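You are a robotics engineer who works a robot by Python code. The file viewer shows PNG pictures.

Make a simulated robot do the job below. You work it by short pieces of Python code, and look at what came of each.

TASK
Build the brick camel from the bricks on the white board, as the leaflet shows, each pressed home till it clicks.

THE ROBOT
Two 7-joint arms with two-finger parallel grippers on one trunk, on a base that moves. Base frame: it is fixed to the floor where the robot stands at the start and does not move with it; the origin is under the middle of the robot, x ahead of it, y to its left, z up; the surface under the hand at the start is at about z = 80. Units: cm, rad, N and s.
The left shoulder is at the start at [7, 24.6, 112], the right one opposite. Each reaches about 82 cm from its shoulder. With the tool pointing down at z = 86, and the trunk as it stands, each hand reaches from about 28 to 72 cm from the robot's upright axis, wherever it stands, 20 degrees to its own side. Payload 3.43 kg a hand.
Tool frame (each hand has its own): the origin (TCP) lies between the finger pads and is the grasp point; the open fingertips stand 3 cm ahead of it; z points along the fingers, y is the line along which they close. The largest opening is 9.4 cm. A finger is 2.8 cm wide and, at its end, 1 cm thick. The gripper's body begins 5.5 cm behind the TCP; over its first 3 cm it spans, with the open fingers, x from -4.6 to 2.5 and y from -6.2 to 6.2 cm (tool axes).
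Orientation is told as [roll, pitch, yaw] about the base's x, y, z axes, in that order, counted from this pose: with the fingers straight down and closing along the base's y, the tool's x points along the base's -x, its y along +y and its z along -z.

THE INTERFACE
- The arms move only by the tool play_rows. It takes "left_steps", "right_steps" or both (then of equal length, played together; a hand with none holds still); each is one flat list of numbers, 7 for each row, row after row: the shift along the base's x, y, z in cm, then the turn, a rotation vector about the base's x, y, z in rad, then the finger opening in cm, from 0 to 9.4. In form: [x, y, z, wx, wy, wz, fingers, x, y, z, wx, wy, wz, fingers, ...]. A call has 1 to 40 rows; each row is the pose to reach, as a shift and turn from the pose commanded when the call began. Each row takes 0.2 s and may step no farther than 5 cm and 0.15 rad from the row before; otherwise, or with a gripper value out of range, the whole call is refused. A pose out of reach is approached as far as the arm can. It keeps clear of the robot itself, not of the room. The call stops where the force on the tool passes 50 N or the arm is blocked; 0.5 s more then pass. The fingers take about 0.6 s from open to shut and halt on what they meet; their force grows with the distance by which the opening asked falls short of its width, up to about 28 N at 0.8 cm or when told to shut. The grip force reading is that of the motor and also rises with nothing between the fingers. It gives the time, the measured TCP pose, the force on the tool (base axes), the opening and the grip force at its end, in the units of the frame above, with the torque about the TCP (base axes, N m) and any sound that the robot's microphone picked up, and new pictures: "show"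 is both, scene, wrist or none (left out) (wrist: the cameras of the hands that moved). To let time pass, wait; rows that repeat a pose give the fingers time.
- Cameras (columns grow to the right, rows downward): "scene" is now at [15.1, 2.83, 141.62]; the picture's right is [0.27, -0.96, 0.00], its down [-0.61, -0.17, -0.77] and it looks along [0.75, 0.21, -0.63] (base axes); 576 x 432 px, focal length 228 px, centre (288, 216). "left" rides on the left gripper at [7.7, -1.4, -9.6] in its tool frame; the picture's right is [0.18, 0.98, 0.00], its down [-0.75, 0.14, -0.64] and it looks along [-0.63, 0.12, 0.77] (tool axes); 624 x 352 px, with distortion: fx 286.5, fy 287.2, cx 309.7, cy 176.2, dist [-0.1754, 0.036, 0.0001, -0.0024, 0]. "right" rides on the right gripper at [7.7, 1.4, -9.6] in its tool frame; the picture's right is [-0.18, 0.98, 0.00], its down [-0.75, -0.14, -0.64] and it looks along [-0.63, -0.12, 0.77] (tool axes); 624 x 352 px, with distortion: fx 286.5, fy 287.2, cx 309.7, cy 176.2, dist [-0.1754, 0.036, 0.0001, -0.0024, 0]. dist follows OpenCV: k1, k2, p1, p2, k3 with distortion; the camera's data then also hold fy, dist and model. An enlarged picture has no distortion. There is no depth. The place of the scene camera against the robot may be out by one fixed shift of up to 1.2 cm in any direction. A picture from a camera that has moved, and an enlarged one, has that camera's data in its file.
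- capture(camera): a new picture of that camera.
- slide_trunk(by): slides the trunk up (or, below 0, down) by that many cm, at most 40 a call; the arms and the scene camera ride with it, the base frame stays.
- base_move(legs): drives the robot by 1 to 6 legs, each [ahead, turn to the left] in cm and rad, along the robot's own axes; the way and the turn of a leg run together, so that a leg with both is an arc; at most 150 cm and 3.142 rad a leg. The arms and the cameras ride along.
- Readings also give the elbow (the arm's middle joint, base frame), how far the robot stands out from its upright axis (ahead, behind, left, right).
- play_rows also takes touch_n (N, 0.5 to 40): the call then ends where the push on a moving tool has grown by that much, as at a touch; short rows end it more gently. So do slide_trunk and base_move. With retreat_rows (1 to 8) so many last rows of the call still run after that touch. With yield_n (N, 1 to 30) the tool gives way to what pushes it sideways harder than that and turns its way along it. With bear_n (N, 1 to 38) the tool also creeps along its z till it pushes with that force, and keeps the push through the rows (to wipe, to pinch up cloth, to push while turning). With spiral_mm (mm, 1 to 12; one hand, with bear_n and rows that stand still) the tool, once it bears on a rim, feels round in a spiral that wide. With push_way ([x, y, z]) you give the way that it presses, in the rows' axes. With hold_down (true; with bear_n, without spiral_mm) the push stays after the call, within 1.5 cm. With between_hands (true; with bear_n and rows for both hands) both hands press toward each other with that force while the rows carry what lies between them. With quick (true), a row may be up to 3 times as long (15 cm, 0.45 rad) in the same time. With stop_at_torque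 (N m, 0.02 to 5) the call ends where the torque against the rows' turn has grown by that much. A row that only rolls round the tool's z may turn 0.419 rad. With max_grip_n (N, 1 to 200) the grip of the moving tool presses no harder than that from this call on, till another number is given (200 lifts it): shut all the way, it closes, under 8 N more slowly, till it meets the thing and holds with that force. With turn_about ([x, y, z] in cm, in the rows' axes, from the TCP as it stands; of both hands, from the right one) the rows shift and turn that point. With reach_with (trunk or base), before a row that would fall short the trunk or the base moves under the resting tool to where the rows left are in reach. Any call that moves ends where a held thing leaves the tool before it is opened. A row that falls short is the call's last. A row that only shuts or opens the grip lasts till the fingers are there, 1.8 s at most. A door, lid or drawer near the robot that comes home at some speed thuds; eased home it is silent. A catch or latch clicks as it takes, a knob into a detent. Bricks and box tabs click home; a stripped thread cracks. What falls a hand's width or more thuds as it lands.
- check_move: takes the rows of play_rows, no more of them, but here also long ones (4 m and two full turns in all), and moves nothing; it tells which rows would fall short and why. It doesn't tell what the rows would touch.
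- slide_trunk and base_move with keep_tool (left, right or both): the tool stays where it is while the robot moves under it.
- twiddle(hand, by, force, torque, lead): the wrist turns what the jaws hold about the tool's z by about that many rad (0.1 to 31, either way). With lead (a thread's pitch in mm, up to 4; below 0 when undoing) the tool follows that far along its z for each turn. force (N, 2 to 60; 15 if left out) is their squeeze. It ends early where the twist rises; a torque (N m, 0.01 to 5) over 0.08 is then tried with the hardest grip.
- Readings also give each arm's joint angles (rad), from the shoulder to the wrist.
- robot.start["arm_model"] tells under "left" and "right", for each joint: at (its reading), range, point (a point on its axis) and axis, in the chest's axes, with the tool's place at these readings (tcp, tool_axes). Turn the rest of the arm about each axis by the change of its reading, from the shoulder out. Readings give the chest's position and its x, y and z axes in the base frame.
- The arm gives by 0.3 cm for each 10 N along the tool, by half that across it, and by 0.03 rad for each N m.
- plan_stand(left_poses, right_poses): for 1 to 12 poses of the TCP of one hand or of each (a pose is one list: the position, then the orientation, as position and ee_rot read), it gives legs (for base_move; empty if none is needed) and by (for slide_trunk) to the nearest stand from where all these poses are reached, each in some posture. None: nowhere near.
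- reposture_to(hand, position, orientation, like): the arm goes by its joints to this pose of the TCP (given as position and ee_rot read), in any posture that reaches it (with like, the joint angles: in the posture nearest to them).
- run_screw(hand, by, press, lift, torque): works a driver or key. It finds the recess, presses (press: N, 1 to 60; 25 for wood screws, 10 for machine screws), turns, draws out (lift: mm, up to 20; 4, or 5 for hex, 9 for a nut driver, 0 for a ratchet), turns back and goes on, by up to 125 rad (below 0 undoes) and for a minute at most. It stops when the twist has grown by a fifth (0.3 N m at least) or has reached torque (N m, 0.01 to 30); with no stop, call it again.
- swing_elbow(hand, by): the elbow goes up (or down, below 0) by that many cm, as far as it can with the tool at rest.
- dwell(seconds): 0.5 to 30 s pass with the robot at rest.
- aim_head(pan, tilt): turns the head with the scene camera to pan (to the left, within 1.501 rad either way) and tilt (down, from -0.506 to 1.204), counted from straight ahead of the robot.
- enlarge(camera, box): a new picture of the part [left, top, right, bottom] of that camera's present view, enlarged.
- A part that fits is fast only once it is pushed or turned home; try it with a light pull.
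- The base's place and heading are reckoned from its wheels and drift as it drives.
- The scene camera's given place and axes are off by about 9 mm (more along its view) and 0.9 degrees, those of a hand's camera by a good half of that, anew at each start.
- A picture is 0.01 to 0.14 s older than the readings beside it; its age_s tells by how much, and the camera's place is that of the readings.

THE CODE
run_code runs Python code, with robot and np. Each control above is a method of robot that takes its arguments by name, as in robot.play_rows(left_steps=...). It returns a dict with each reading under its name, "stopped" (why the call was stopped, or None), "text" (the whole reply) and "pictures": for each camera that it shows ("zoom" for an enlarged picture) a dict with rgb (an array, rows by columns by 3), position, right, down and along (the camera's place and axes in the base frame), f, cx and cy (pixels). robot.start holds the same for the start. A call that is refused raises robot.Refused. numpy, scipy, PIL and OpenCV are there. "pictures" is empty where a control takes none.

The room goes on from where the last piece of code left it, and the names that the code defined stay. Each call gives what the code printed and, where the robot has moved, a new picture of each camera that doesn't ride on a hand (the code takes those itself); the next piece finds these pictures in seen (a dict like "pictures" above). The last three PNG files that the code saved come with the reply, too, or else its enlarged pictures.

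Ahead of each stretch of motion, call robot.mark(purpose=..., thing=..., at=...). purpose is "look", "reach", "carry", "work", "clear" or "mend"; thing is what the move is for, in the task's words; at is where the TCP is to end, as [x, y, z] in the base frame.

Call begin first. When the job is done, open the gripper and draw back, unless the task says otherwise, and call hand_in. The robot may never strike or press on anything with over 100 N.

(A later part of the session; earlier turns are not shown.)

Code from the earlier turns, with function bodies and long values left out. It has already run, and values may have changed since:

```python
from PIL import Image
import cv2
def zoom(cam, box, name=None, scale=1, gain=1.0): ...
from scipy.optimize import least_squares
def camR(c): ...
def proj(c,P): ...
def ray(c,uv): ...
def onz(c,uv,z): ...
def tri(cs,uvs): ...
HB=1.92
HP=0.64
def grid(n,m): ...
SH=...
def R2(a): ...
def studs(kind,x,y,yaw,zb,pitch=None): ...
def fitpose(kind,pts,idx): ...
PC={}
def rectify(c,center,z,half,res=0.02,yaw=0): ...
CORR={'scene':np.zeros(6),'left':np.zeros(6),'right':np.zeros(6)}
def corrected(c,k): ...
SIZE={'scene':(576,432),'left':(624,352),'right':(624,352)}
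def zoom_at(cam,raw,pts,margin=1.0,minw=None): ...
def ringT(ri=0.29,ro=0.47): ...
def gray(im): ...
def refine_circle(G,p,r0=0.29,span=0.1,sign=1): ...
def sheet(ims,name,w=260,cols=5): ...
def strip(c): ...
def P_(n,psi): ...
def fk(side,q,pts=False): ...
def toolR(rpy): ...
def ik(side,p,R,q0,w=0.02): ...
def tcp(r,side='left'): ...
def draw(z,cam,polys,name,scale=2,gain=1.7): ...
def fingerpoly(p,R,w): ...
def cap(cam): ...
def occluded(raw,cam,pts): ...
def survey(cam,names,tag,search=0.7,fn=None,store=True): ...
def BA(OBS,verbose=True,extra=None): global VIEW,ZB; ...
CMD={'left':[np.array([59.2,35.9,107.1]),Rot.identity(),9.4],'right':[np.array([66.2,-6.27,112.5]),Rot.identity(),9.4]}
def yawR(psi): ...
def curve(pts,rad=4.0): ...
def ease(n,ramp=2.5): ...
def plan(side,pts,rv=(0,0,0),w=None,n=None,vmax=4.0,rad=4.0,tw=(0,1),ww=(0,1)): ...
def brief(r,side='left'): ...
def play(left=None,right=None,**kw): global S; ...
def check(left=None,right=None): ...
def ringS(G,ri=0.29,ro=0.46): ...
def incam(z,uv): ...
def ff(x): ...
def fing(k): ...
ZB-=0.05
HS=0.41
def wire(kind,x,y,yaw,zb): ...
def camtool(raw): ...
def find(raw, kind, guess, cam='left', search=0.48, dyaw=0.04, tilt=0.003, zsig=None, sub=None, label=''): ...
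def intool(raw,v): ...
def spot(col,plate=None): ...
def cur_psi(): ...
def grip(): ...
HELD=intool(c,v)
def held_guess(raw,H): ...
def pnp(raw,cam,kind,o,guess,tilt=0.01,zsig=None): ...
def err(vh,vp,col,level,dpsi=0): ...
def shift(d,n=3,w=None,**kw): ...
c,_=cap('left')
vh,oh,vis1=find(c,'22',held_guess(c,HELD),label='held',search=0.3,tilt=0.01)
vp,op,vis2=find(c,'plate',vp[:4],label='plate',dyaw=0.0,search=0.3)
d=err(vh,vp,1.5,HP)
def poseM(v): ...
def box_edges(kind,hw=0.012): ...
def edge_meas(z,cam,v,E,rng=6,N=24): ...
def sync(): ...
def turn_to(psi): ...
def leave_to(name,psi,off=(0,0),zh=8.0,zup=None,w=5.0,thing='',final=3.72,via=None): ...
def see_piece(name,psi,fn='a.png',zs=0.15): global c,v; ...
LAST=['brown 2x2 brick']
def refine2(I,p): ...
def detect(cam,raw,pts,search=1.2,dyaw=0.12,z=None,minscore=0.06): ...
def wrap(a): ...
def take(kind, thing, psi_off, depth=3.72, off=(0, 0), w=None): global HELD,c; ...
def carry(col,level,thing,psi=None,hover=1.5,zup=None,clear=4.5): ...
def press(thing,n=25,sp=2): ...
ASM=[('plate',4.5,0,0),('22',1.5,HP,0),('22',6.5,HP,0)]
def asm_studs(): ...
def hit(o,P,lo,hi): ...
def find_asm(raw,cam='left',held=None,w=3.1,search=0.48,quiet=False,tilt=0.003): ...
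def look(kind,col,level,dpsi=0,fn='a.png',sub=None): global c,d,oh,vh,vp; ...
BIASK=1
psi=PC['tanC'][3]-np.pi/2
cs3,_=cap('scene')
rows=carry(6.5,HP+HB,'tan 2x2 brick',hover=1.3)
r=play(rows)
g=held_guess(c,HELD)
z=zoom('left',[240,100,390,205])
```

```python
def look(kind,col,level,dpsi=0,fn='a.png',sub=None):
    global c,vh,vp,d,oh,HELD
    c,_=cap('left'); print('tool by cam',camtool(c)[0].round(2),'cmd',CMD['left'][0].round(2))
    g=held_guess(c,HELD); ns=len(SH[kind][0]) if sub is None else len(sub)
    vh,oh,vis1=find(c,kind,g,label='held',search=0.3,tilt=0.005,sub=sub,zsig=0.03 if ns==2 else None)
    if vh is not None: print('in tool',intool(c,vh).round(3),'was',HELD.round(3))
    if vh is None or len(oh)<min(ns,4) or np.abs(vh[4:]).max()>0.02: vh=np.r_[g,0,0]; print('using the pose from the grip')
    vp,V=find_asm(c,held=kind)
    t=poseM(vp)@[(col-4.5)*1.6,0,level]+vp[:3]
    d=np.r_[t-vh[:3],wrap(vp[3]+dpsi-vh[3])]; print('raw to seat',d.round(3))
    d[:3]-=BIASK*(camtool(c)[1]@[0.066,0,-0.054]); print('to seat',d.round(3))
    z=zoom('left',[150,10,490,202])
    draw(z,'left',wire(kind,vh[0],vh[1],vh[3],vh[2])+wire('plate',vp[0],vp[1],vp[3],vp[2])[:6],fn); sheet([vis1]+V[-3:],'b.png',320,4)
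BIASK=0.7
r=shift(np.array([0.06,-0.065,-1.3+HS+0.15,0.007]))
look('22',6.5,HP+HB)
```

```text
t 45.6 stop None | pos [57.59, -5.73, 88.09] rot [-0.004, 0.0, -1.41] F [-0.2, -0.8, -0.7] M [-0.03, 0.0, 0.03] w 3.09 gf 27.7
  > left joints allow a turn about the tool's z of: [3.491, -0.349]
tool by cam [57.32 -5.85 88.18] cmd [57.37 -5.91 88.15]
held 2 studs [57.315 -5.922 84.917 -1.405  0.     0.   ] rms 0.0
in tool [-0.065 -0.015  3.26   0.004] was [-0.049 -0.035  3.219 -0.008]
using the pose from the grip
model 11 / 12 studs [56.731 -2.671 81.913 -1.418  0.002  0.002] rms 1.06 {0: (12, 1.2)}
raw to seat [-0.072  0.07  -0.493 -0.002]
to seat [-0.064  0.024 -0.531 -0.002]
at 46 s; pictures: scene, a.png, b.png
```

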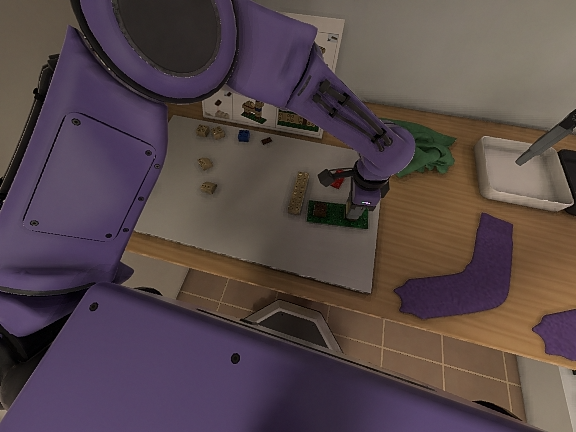

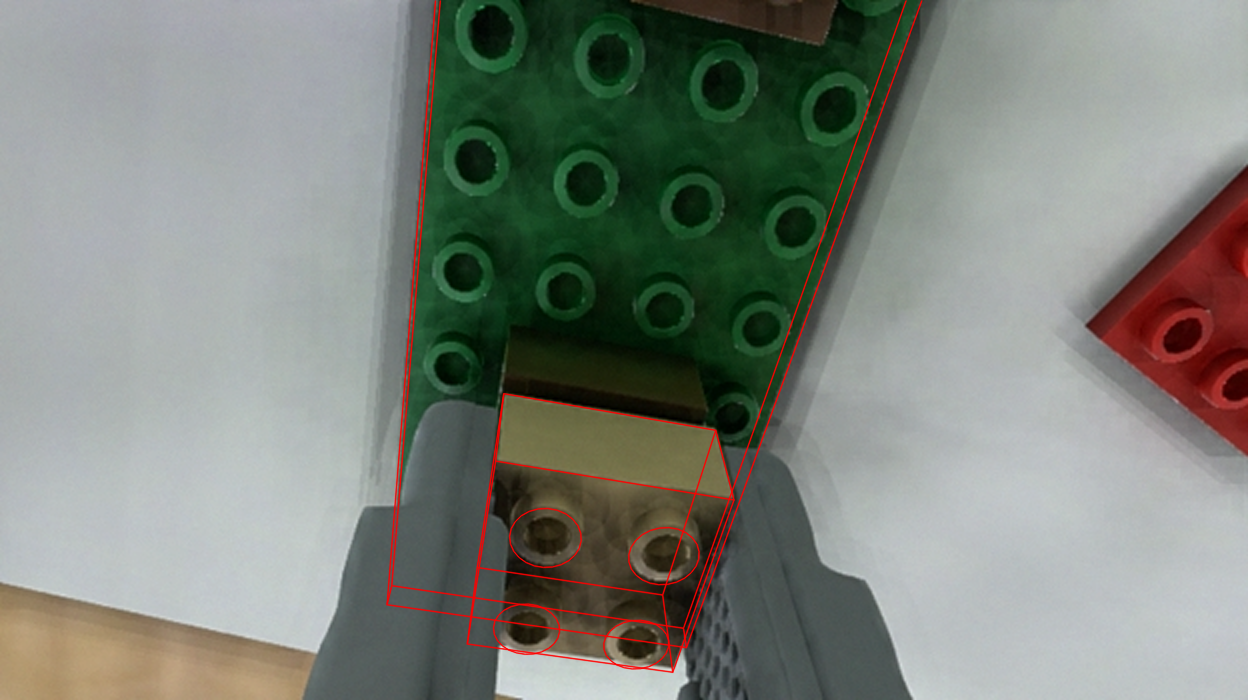

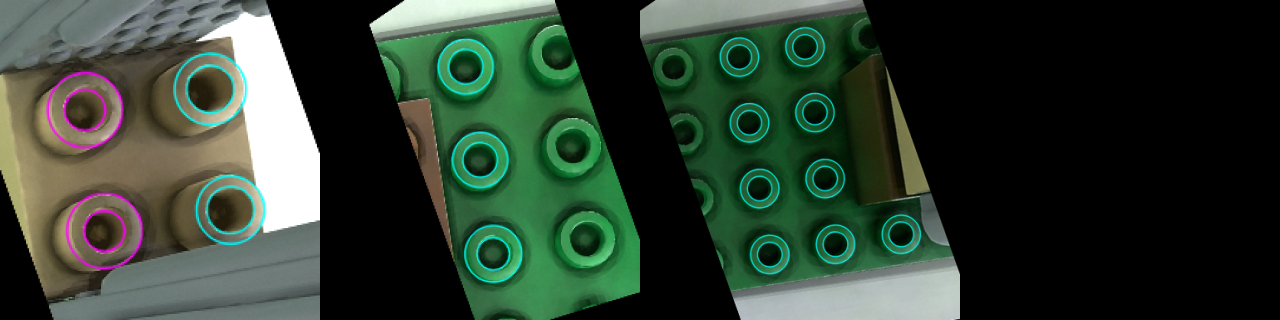

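```python
r=press('tan 2x2 brick')
look('22',6.5,HP+HB)
```

```text
t 50.2 stop stopped in row 3 (left hand): it sank and bears again, or is held from two sides; the commanded pose is now the measured one | pos [57.52, -5.85, 87.65] rot [-0.001, 0.004, -1.419] F [-4.9, 0.8, 6.1] M [0.08, 0.17, 0.06] w 3.09 gf 28.4
  > left joints allow a turn about the tool's z of: [3.491, -0.349]
  > the left tool went since the first touch: [0.0, 0.01, -0.42]
  > heard: click
  > stopped in row 3 (left hand): it sank and bears again, or is held from two sides; the commanded pose is now the measured one
tool by cam [57.48 -5.81 87.56] cmd [57.52 -5.85 87.65]
held 3 studs [57.459 -5.863 84.326 -1.42  -0.003  0.004] rms 0.38
in tool [-0.069 -0.031  3.238 -0.002] was [-0.049 -0.035  3.219 -0.008]
using the pose from the grip
model 11 / 12 studs [56.95  -2.63  81.819 -1.416  0.008  0.001] rms 1.04 {0: (12, 1.2)}
raw to seat [-0.005  0.031  0.008  0.009]
to seat [ 0.002 -0.014 -0.03   0.009]
at 50 s; pictures: scene, a.png, b.png
```

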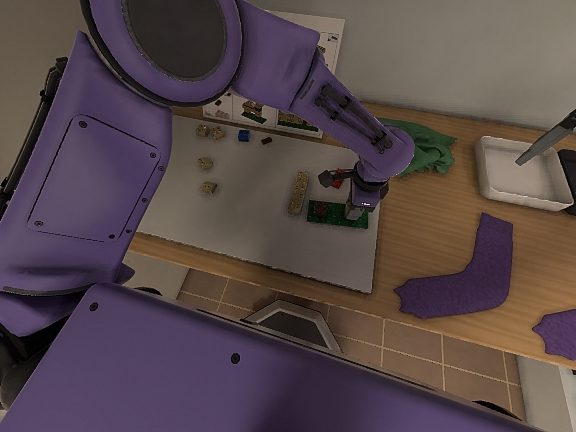

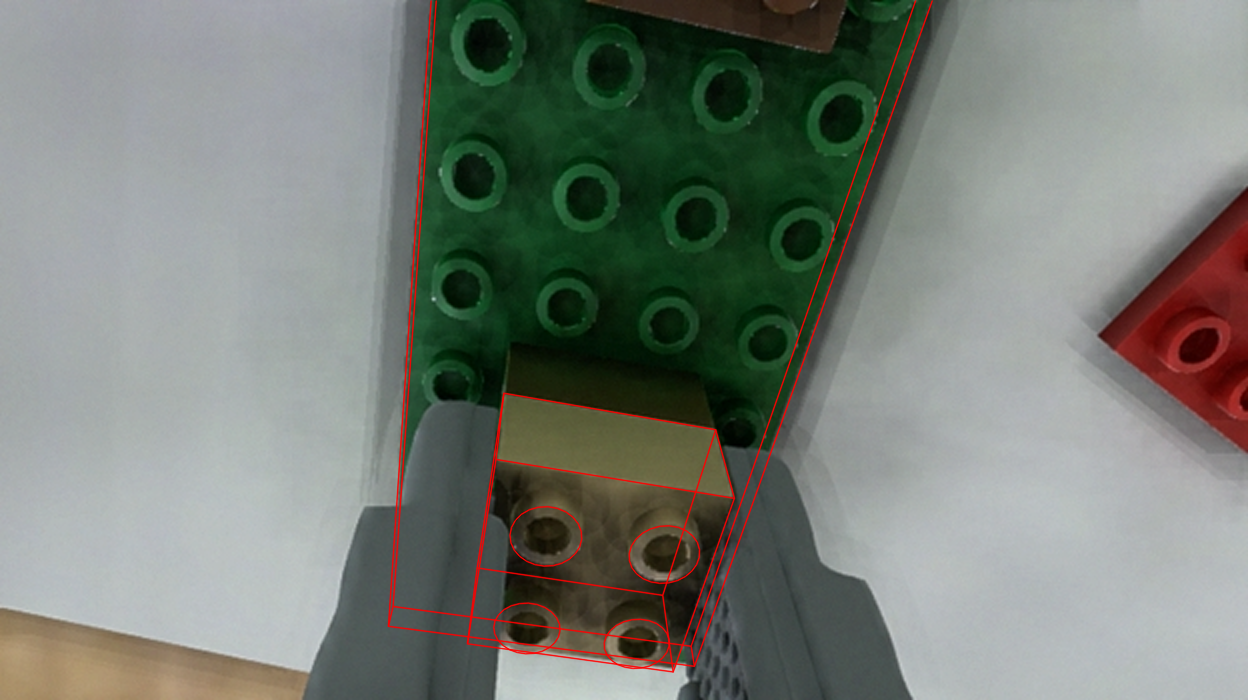

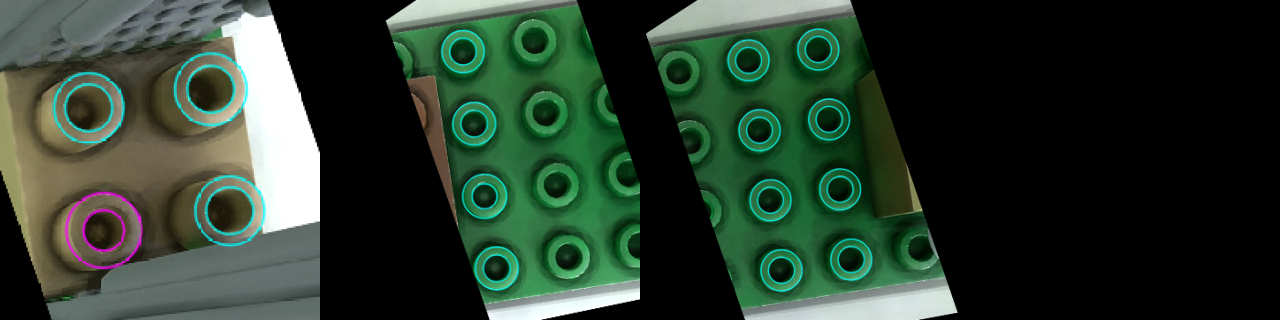

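```python
ASM.append(('22',6.5,HP+HB,0)); BIASK=0.5
def survey_model():
    cs3,_=cap('scene'); vs,V=find_asm(cs3,'scene'); PC['plate'][1:4]=[vs[0]+0.06,vs[1]+0.12,vs[3]]
    zoom('scene',[285,150,395,240],'c.png',2,1.8)
psi=PC['tanB'][3]-np.pi/2
r=leave_to('tanB',psi,thing='second tan 2x2 brick'); print(r['left_joint angles'],r['left_elbow'])
o=see_piece('tanB',psi)
survey_model()
```

```text
t 51.2 stop None | pos [57.61, -5.89, 87.49] rot [-0.001, 0.004, -1.419] F [-0.4, -0.1, -0.4] M [-0.01, -0.02, 0.02] w 5.01 gf 0.1
  > left joints allow a turn about the tool's z of: [3.491, -0.349]
t 55.4 stop None | pos [74.06, 45.04, 89.76] rot [0.006, -0.004, -1.554] F [-0.3, 0.8, -0.2] M [0.04, 0.01, 0.01] w 5.01 gf 0.1
  > left joints allow a turn about the tool's z of: [1.92, -4.712]
[2.028, 0.654, 0.435, 0.99, -0.351, -1.372, -1.227] [42.66, 41.05, 119.95]
tool by cam [74.02 44.85 89.62] cmd [73.93 44.96 89.81]
tanB 4 studs [74.013 44.979 81.693  0.015 -0.     0.   ] rms 0.21
moved [ 0.087  0.016 -0.   ] in tool [ 0.168 -0.057  7.924  1.568]
model 34 / 34 studs [56.805 -2.859 81.767 -1.417 -0.     0.   ] rms 0.32 {0: (26, 0.3), 1: (4, 0.5), 3: (4, 0.5)}
at 55 s; pictures: scene, a.png, c.png
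```

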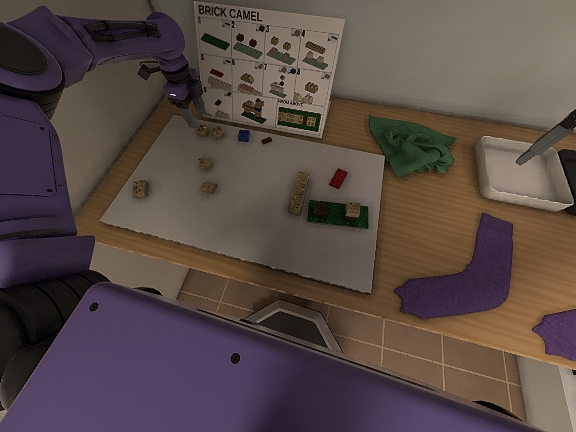

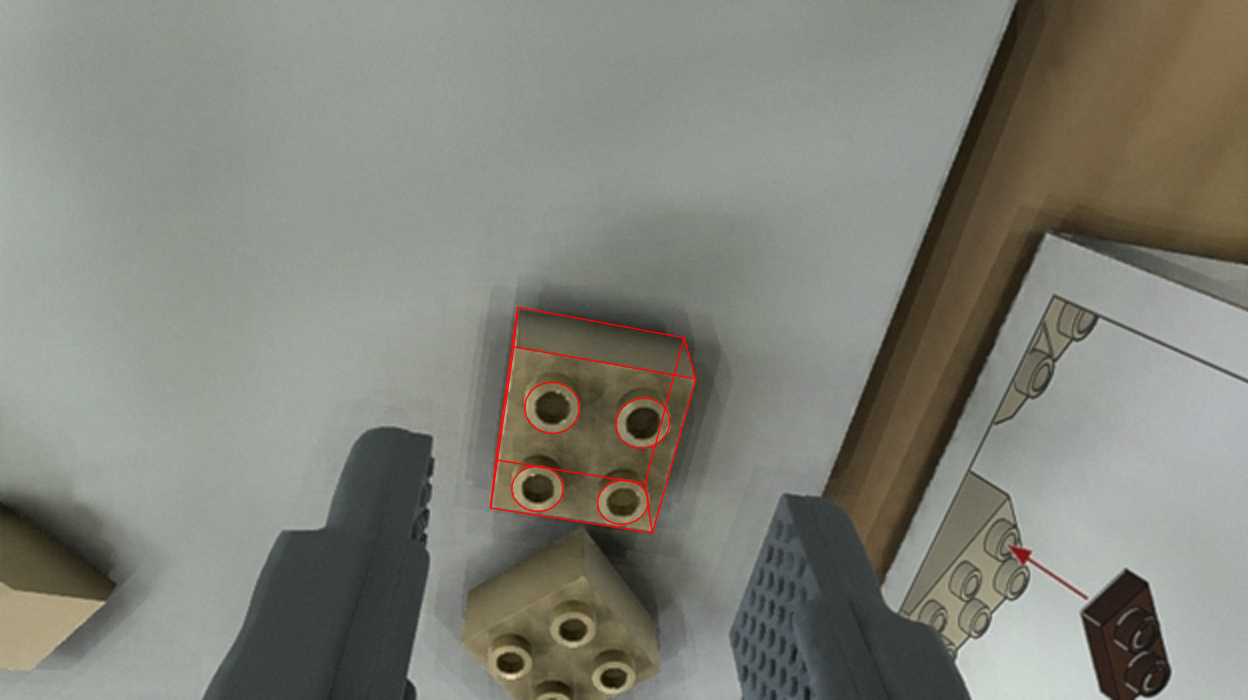

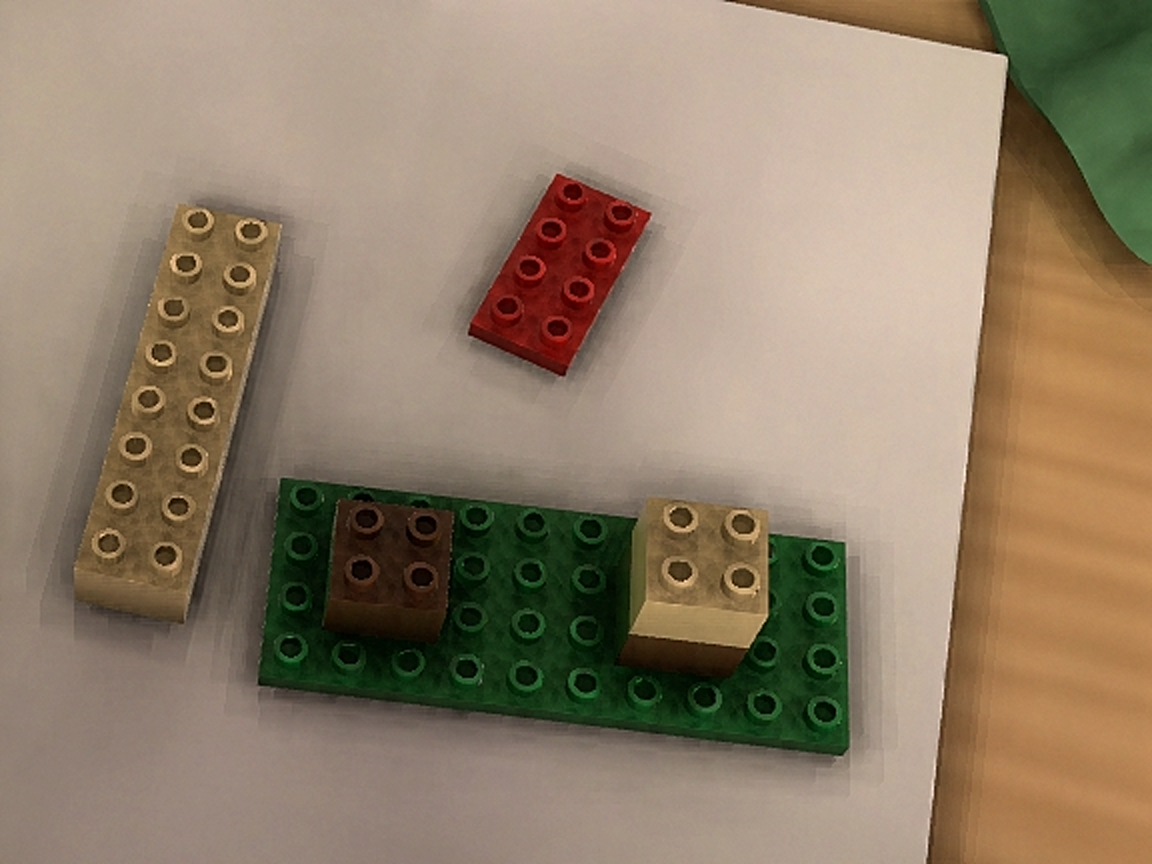

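```python
take('22','second tan 2x2 brick',np.pi/2,depth=3.6)
rows=carry(1.5,HP+HB,'second tan 2x2 brick',hover=1.3); check(rows)
r=play(rows)
look('22',1.5,HP+HB)
```

```text
t 56.6 stop None | pos [73.99, 45.05, 85.37] rot [0.006, -0.002, -1.556] F [0.4, -0.4, -0.4] M [0.01, 0.02, 0.03] w 5.01 gf 0.1
  > left joints allow a turn about the tool's z of: [1.92, -4.712]
before grip 4 studs [73.961 44.995 81.848  0.016 -0.001  0.002] rms 0.76
in tool [0.055 0.027 3.599 1.568]
t 57.6 stop None | pos [74.04, 45.21, 85.21] rot [0.006, -0.002, -1.556] F [0.9, -0.1, 0.1] M [-0.01, 0.01, 0.01] w 3.07 gf 27.8
  > left joints allow a turn about the tool's z of: [1.92, -4.712]
gripped 3 studs [73.999 45.069 81.742 -1.557 -0.011 -0.005] rms 0.21
held in tool [-0.028 -0.024  3.529 -0.004]
every row is in reach
t 61.5 stop None | pos [56.3, 2.14, 89.11] rot [-0.002, -0.001, -1.419] F [0.4, 0.8, -0.6] M [0.01, 0.0, -0.01] w 3.07 gf 27.8
  > left joints allow a turn about the tool's z of: [3.491, -1.222]
tool by cam [56.11  1.95 88.98] cmd [56.15  2.04 89.2 ]
held 2 studs [56.083  1.935 85.458 -1.414 -0.    -0.   ] rms 0.0
in tool [-0.008 -0.024  3.517  0.003] was [-0.028 -0.024  3.529 -0.004]
using the pose from the grip
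model 8 / 9 studs [56.894 -2.799 81.76  -1.415  0.003 -0.   ] rms 0.92 {0: (7, 0.9), 3: (1, 1.3)}
raw to seat [ 0.061  0.021 -1.115  0.006]
to seat [ 0.066 -0.012 -1.142  0.006]
at 62 s; pictures: scene, a.png, b.png
```

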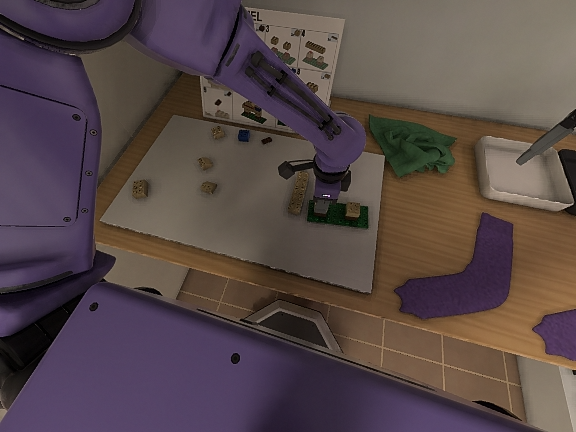

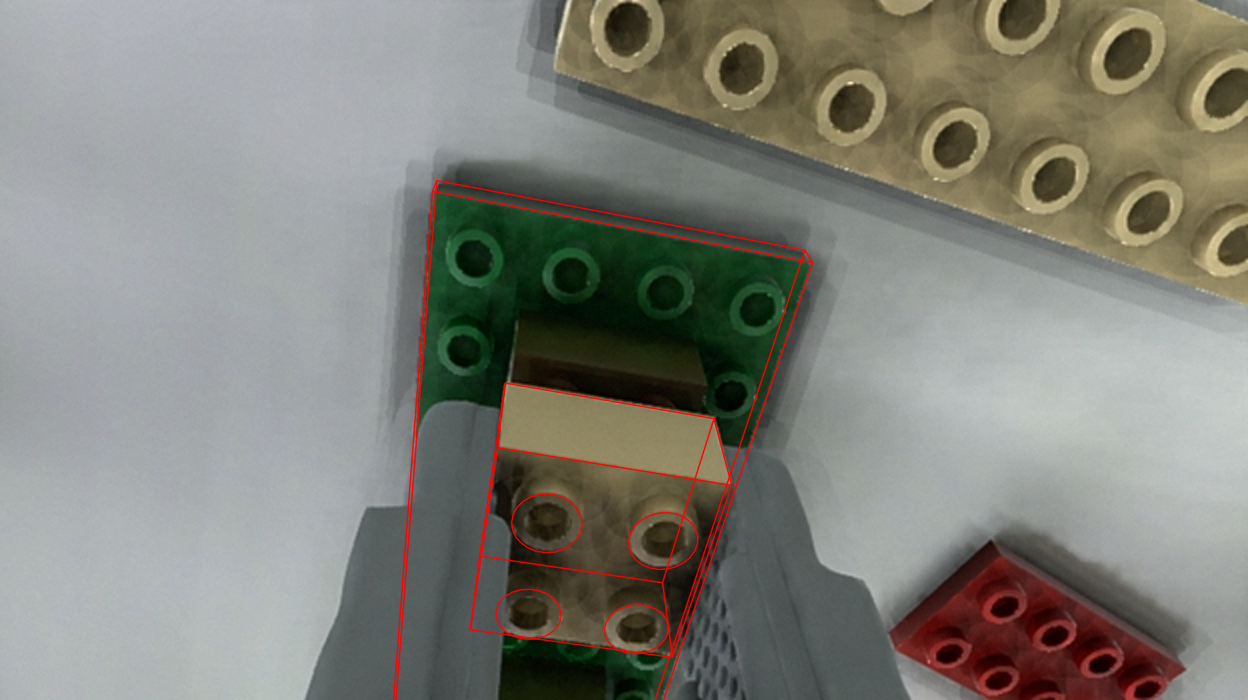

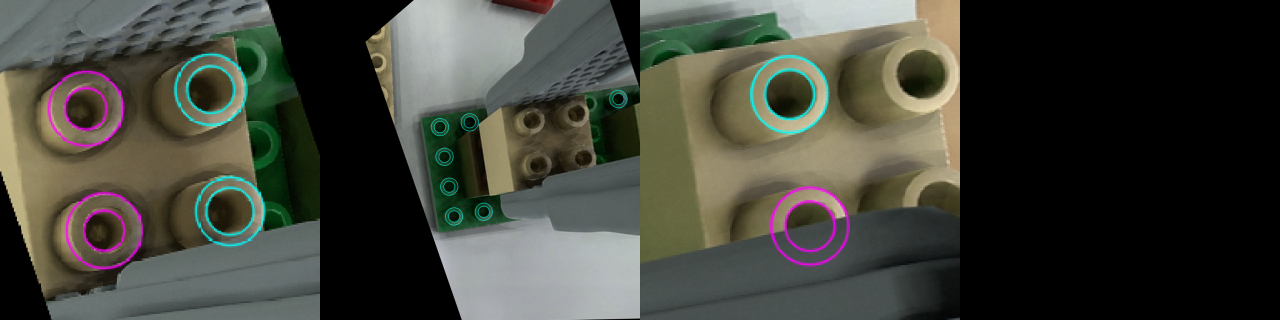

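```python
def settle_and_press(kind,col,level,thing,dpsi=0,sub=None,dxb=-0.05,n=25,tol=0.13):
    shift(d+[dxb,0,HS+0.15,0],n=2)
    look(kind,col,level,dpsi,sub=sub)
    if np.hypot(d[0],d[1])>tol or abs(d[3])>0.025: print('NOT PRESSED'); return None
    r=press(thing,n); look(kind,col,level,dpsi,sub=sub); return r
r=settle_and_press('22',1.5,HP+HB,'second tan 2x2 brick')
```

```text
t 62.3 stop None | pos [56.33, 2.11, 88.26] rot [-0.002, -0.001, -1.41] F [-0.1, -0.2, 0.4] M [-0.01, -0.03, -0.01] w 3.07 gf 27.8
  > left joints allow a turn about the tool's z of: [3.491, -1.047]
tool by cam [56.3   1.96 88.36] cmd [56.16  2.02 88.62]
held 3 studs [56.257  1.912 84.874 -1.416 -0.033  0.006] rms 1.21
in tool [-0.038 -0.05   3.485 -0.007] was [-0.028 -0.024  3.529 -0.004]
using the pose from the grip
model 6 / 6 studs [57.044 -2.741 81.753 -1.415  0.001  0.002] rms 0.82 {0: (6, 1.1)}
raw to seat [ 0.026  0.074 -0.512 -0.002]
to seat [ 0.032  0.041 -0.539 -0.002]
t 74.7 stop stopped in row 3 (left hand): it sank and bears again, or is held from two sides; the commanded pose is now the measured one | pos [56.4, 2.09, 87.81] rot [0.004, -0.005, -1.418] F [-2.5, -0.1, 2.1] M [0.0, 0.11, -0.02] w 3.07 gf 28.4
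  > left joints allow a turn about the tool's z of: [3.491, -1.047]
  > the left tool went since the first touch: [0.01, 0.0, -0.32]
  > heard: click
  > stopped in row 3 (left hand): it sank and bears again, or is held from two sides; the commanded pose is now the measured one
tool by cam [56.24  1.87 87.81] cmd [56.4   2.09 87.81]
held 2 studs [56.233  1.845 84.299 -1.415 -0.    -0.   ] rms 0.0
in tool [ 0.    -0.029  3.511 -0.001] was [-0.028 -0.024  3.529 -0.004]
using the pose from the grip
model 8 / 9 studs [56.97  -2.829 81.826 -1.411 -0.001  0.002] rms 0.95 {0: (8, 0.9)}
raw to seat [-0.029  0.096  0.103  0.006]
to seat [-0.023  0.063  0.076  0.006]
at 75 s; pictures: scene, a.png, b.png
```

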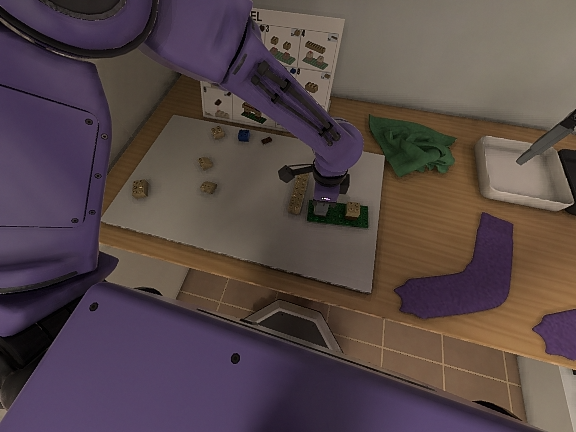

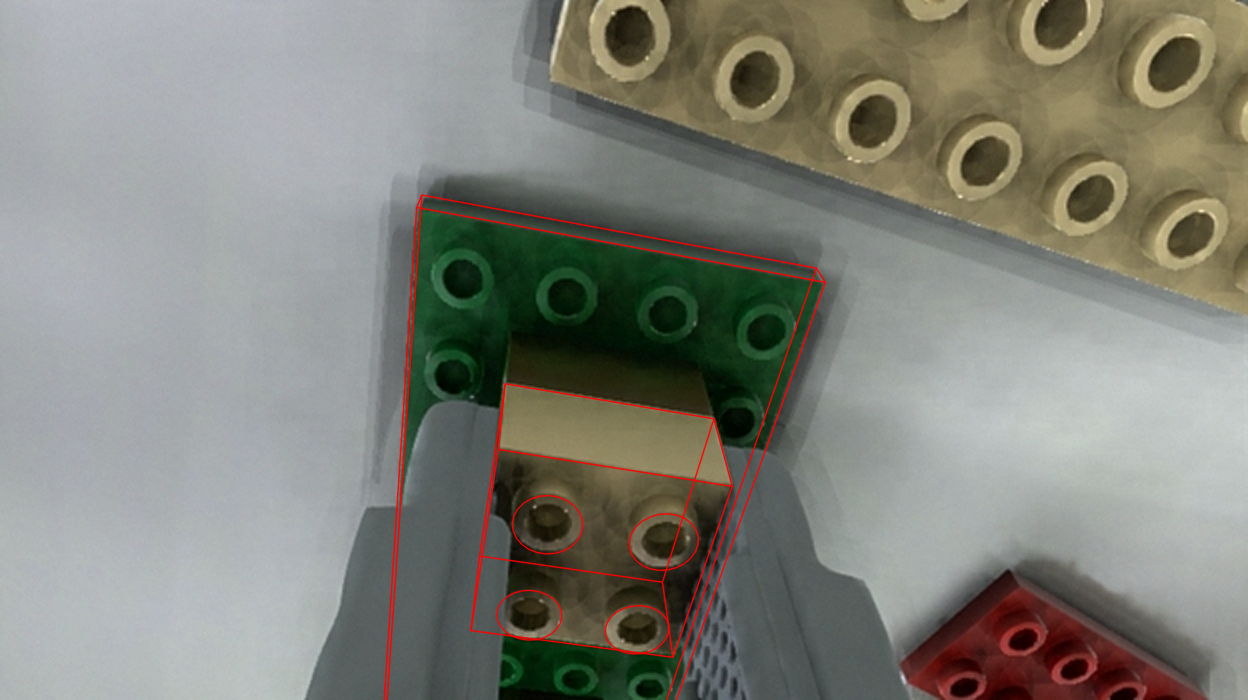

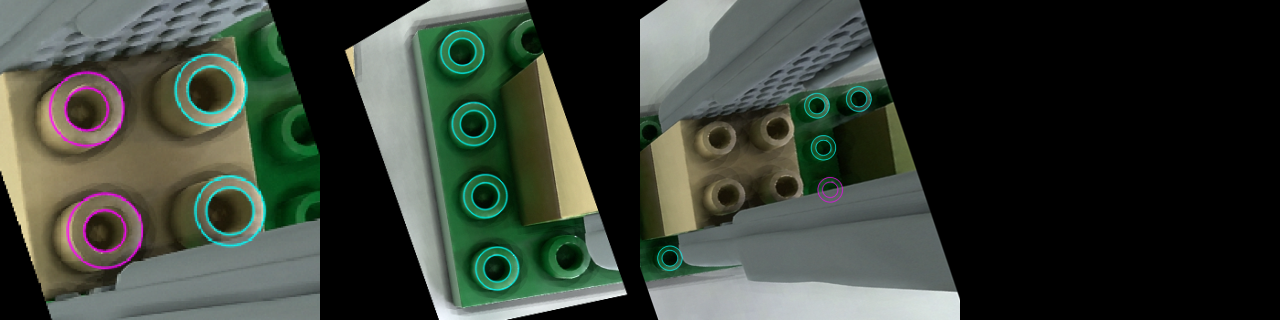

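```python
ASM.append(('22',1.5,HP+HB,0))
def ok_rows(rows):
    t=robot.check_move(left_steps=[float(q) for q in np.ravel(rows)])['text']
    if not t.startswith('every row'): print(t); raise RuntimeError('out of reach')
def leave_to(name,psi,off=(0,0),zh=8.0,zup=None,w=5.0,thing='',final=3.6,via=None,wopen=None,zin=None,rv=None):
    k,x,y,a=PC[name][:4]; t=np.array([x,y])+R2(psi)@np.array(off,float); p0=CMD['left'][0]
    zup=zup or max(p0[2]+5,ZB+11); wopen=wopen or w
    pts=[[p0[0],p0[1],zup]]+(via or [])+[[t[0],t[1],zin or max(ZB+zh+3,min(zup,ZB+14))],[t[0],t[1],ZB+zh]]
    L_=curve([p0]+pts)[1][-1]; w0=CMD['left'][2]; CMD['left'][2]=wopen
    rows=plan('left',pts,turn_to(psi) if rv is None else rv,w,tw=(min(0.3,4.0/L_),1-min(0.15,2/L_)),ww=(0.2,0.8)); CMD['left'][2]=w0
    ok_rows(rows)
    robot.mark(purpose="clear",thing=LAST[0],at=[float(p0[0]),float(p0[1]),float(zup)])
    play(np.array([[0,0,0,0,0,0,wopen]]))
    robot.mark(purpose="reach",thing=thing,at=[float(t[0]),float(t[1]),float(ZB+final)])
    return play(rows)
psi=PC['body'][3]
r=leave_to('body',psi,off=(0.8,0),w=4.6,zup=ZB+12,zin=ZB+12,thing='long tan 2x8 brick'); print(r['left_joint angles'],r['left_elbow'])
o=see_piece('body',psi)
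```

```text
t 75.4 stop None | pos [56.45, 2.14, 87.84] rot [0.004, -0.005, -1.418] F [0.4, -0.3, -0.4] M [-0.02, 0.03, -0.02] w 4.55 gf 0.2
  > left joints allow a turn about the tool's z of: [3.491, -1.047]
t 79.7 stop None | pos [60.78, 8.74, 89.79] rot [-0.002, 0.0, 0.047] F [-0.1, 0.3, 0.5] M [-0.01, 0.01, 0.03] w 4.55 gf 0.1
  > left joints allow a turn about the tool's z of: [4.712, -0.349]
[2.501, -0.194, 0.314, 1.792, 0.15, -0.796, 0.663] [39.2, 17.94, 132.94]
tool by cam [60.74  8.81 89.76] cmd [60.8   8.88 89.81]
body 16 studs [59.966  8.794 81.816  0.046 -0.003  0.003] rms 0.73
moved [-0.039 -0.054  0.001] in tool [ 0.773  0.042  7.948 -0.002]
at 80 s; pictures: scene, a.png
```

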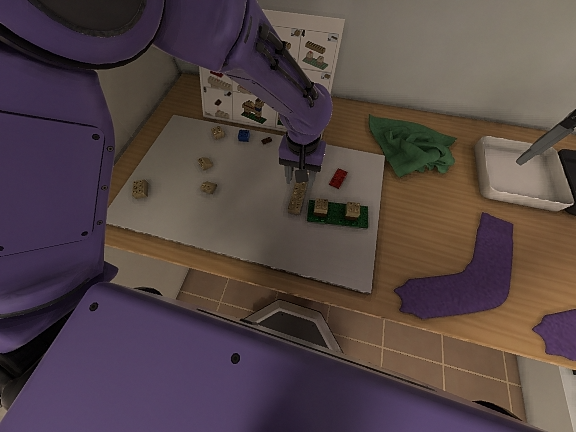

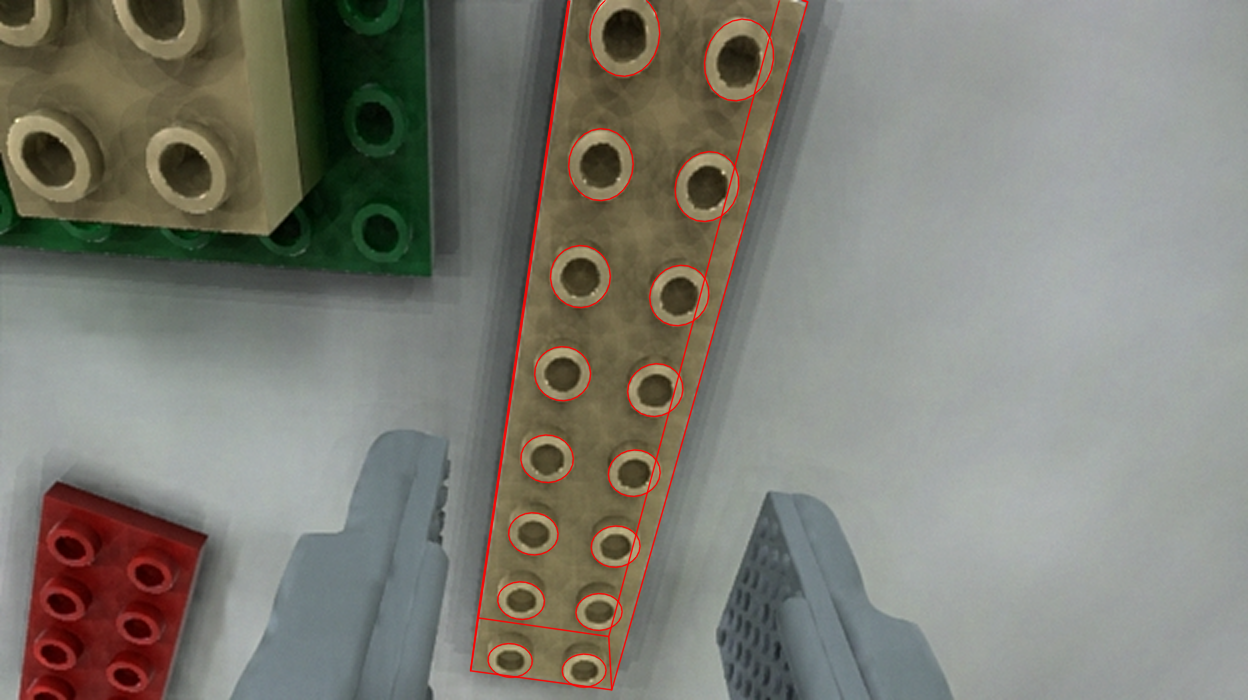

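```python
PC['plate'][1:4]=[56.95,-2.8,-1.413]
take('82','long tan 2x8 brick',0,depth=3.55,off=(0.8,0))
rows=carry(3.5,HP+2*HB,'long tan 2x8 brick',hover=1.3,clear=5.5); ok_rows(rows); print(rows.round(2))
```

```text
t 81.0 stop None | pos [60.89, 8.98, 85.45] rot [-0.002, 0.0, 0.047] F [-0.2, 0.2, 0.0] M [0.02, 0.0, -0.02] w 4.55 gf 0.1
  > left joints allow a turn about the tool's z of: [4.712, -0.349]
before grip 16 studs [60.031  8.925 81.817  0.045 -0.004  0.   ] rms 1.18
in tool [ 0.808 -0.019  3.6   -0.002]
t 81.5 stop None | pos [60.87, 8.98, 85.43] rot [-0.002, -0.002, 0.047] F [-0.8, 0.8, 0.6] M [0.01, -0.02, 0.03] w 3.03 gf 27.6
  > left joints allow a turn about the tool's z of: [4.712, -0.349]
gripped 14 studs [60.038  8.916 81.822  0.045 -0.004 -0.   ] rms 1.01
held in tool [ 0.784 -0.031  3.578 -0.002]
[[  0.     0.     0.31  -0.     0.    -0.     0.  ]
 [  0.     0.     1.25  -0.     0.    -0.     0.  ]
 [  0.     0.     2.81  -0.     0.    -0.     0.  ]
 [  0.     0.     4.37  -0.     0.    -0.07   0.  ]
 [  0.     0.     5.93  -0.     0.    -0.2    0.  ]
 [ -0.06  -0.18   7.47  -0.     0.    -0.34   0.  ]
 [ -0.31  -0.85   8.84  -0.     0.    -0.47   0.  ]
 [ -0.75  -2.06   9.68  -0.     0.    -0.6    0.  ]
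 [ -1.28  -3.5    9.94  -0.     0.    -0.73   0.  ]
 [ -1.81  -4.96   9.96  -0.     0.    -0.86   0.  ]
 [ -2.35  -6.43   9.96  -0.     0.    -0.99   0.  ]
 [ -2.88  -7.89   9.91  -0.     0.    -1.13   0.  ]
 [ -3.39  -9.29   9.49  -0.     0.    -1.26   0.  ]
 [ -3.78 -10.37   8.47  -0.     0.    -1.39   0.  ]
 [ -3.95 -10.84   7.    -0.     0.    -1.46   0.  ]
 [ -3.98 -10.9    6.07  -0.     0.    -1.46   0.  ]
 [ -3.98 -10.9    5.76  -0.     0.    -1.46   0.  ]]
at 82 s; pictures: scene, 405_zoom.png, 408_zoom.png, 409_zoom.png
```

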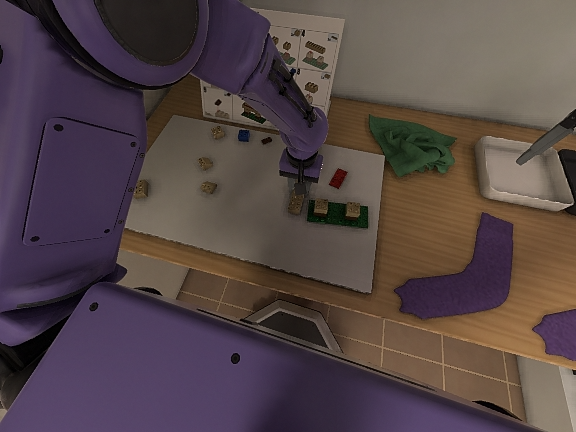

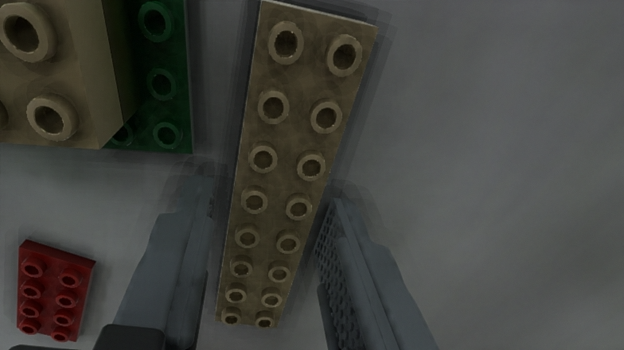

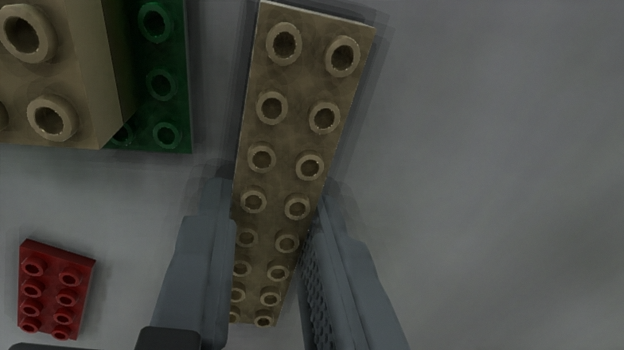

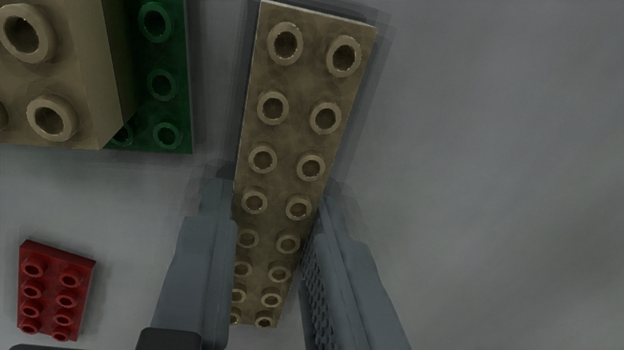

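```python
r=play(rows)
look('82',3.5,HP+2*HB)
print(vh.round(4),vp.round(4))
zoom('scene',[285,150,395,240],'c.png',2,1.8);
```

```text
t 85.3 stop None | pos [56.72, -1.93, 91.04] rot [0.004, -0.004, -1.41] F [0.2, -0.1, -0.5] M [-0.01, 0.0, -0.04] w 3.03 gf 28.1
  > left joints allow a turn about the tool's z of: [4.014, -0.698]
tool by cam [56.73 -2.02 91.15] cmd [56.85 -1.99 91.17]
held 12 studs [56.595 -1.262 87.576 -1.411 -0.002 -0.005] rms 0.74
in tool [ 0.786 -0.027  3.574 -0.002] was [ 0.784 -0.031  3.578 -0.002]
model 4 / 4 studs [56.947 -2.64  81.797 -1.412  0.001  0.   ] rms 0.5 {0: (4, 0.6)}
raw to seat [ 0.099  0.198 -1.297 -0.001]
to seat [ 0.105  0.165 -1.324 -0.001]
[56.595  -1.2617 87.5755 -1.4108 -0.0021 -0.0051] [56.9469 -2.6403 81.7972 -1.412   0.0008  0.0001]
at 85 s; pictures: scene, a.png, b.png, c.png
```

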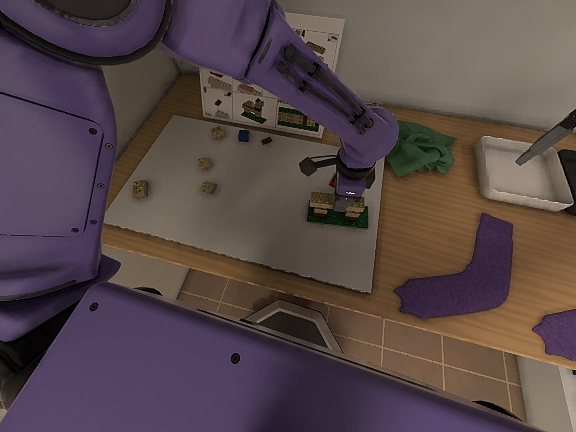

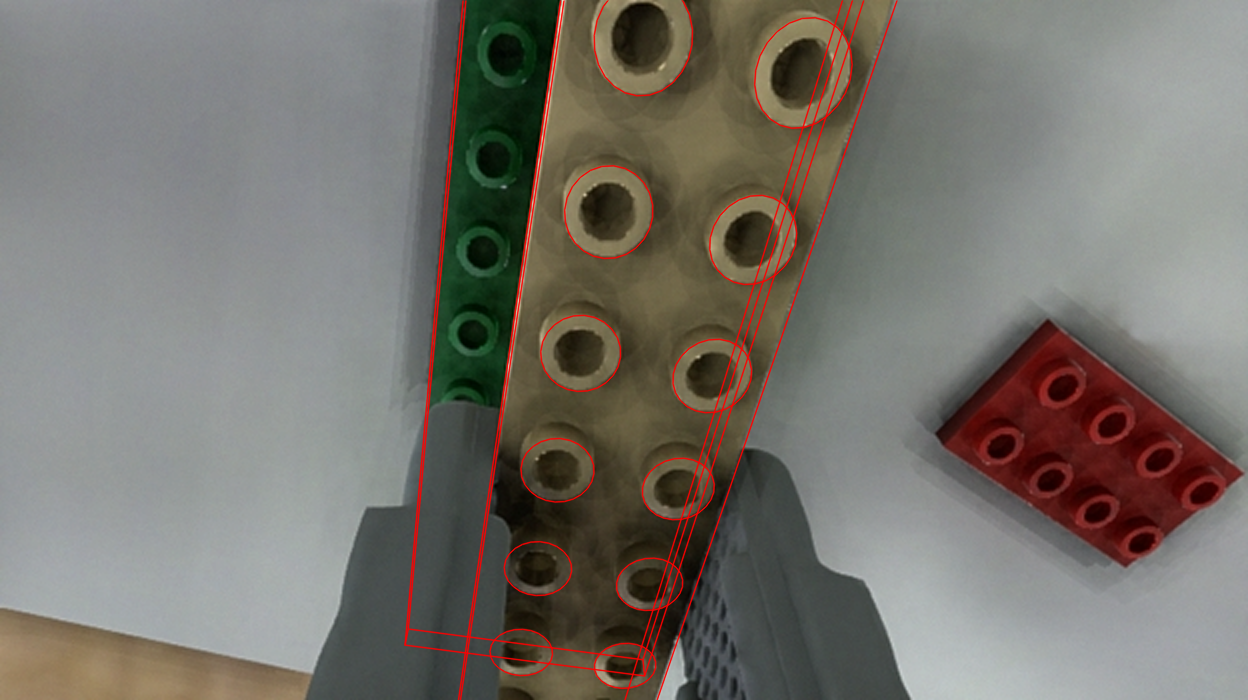

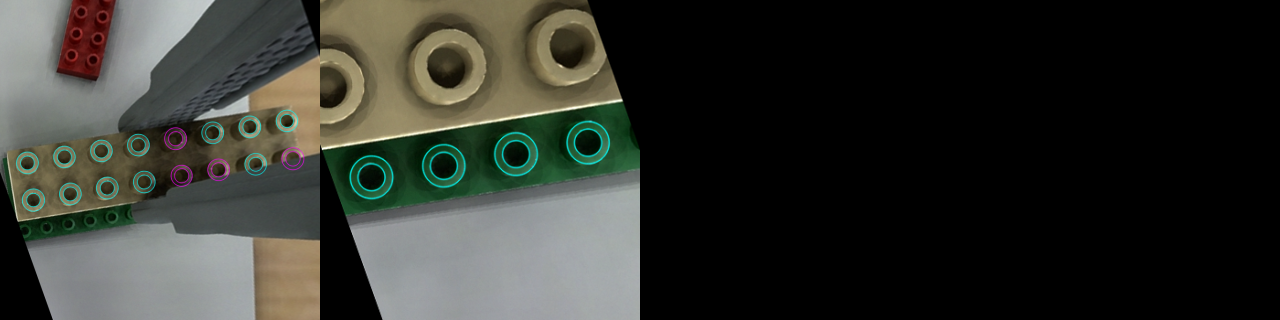

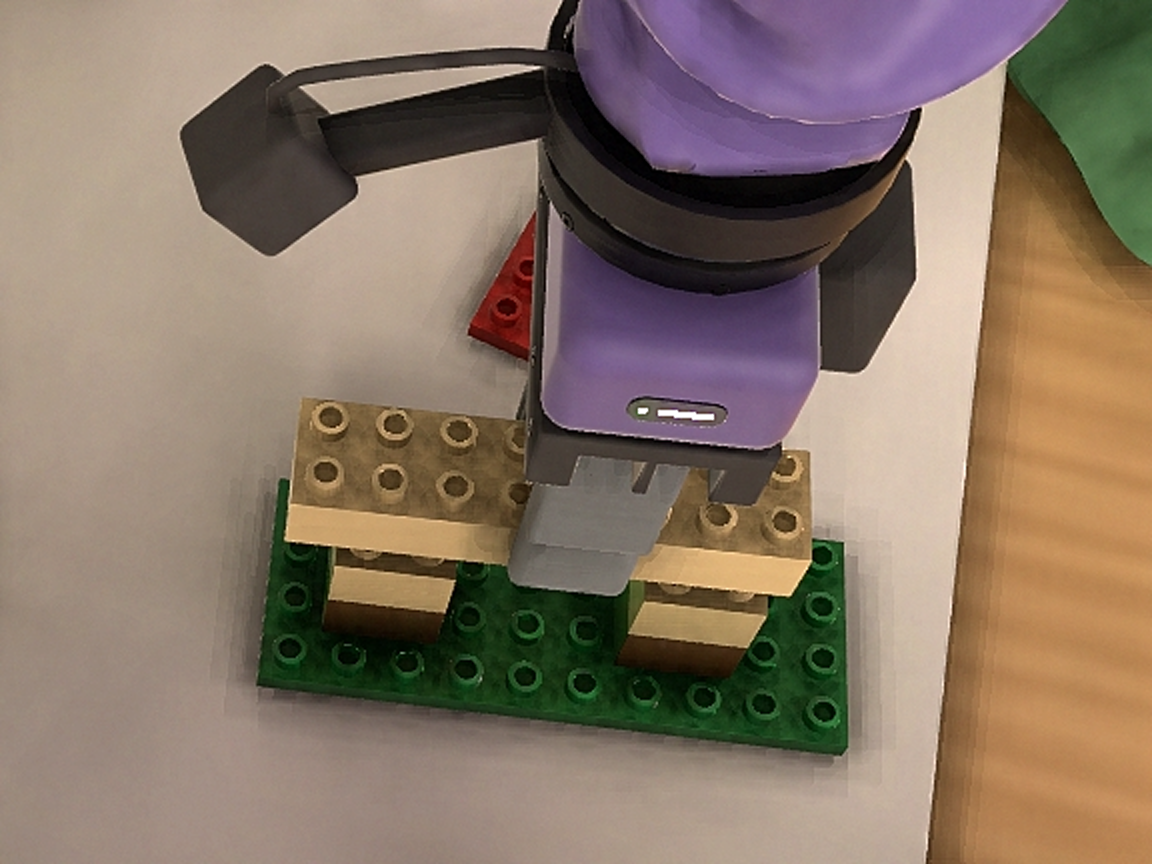

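```python
BIASK=0
shift(np.array([0.07,0.19,-1.3+HS+0.15,-0.001]),n=2)
look('82',3.5,HP+2*HB)
def scene_check(kind,col,level,dz,sub=None,dpsi=0):
    cs3,_=cap('scene'); vs,op3,_v=find(cs3,'plate',[PC['plate'][1]-0.06,PC['plate'][2]-0.1,ZB,PC['plate'][3]],cam='scene',label='plate scene',zsig=0.02,tilt=0.002,dyaw=0.02,sub=[0,4,8,12,16,20,24,28,32,36,37,38,33,13,17,21,1])
    t=poseM(vs)@[(col-4.5)*1.6,0,level]+vs[:3]
    v1,o1,vis3=find(cs3,kind,[t[0],t[1],t[2]+dz,vs[3]+dpsi],cam='scene',label='piece scene',zsig=0.001,sub=sub,dyaw=0.02,search=0.3,tilt=0.003)
    if v1 is not None: print('scene: to seat',np.r_[t-v1[:3],wrap(vs[3]+dpsi-v1[3])].round(3))
scene_check('82',3.5,HP+2*HB,-d[2],sub=[0,1,2,3,4,5,12,14])
```

```text
t 86.1 stop None | pos [56.96, -1.84, 90.35] rot [0.002, -0.004, -1.41] F [0.3, -0.6, -1.4] M [0.02, 0.01, -0.01] w 3.03 gf 27.8
  > left joints allow a turn about the tool's z of: [3.665, -0.698]
tool by cam [56.89 -2.   90.22] cmd [56.92 -1.8  90.43]
held 11 studs [56.741 -1.233 86.65  -1.409 -0.002 -0.001] rms 1.75
in tool [ 0.788 -0.033  3.568 -0.001] was [ 0.784 -0.031  3.578 -0.002]
model 4 / 4 studs [56.97  -2.764 81.679 -1.412  0.001  0.   ] rms 0.45 {0: (4, 0.6)}
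raw to seat [-0.025  0.046 -0.489 -0.003]
to seat [-0.025  0.046 -0.489 -0.003]
plate scene 16 studs [56.787 -2.848 81.798 -1.414  0.001 -0.   ] rms 0.41
piece scene 8 studs [56.533 -1.309 86.77  -1.409  0.     0.   ] rms 0.4
scene: to seat [ 0.003  0.036 -0.489 -0.006]
at 86 s; pictures: scene, a.png, b.png
```

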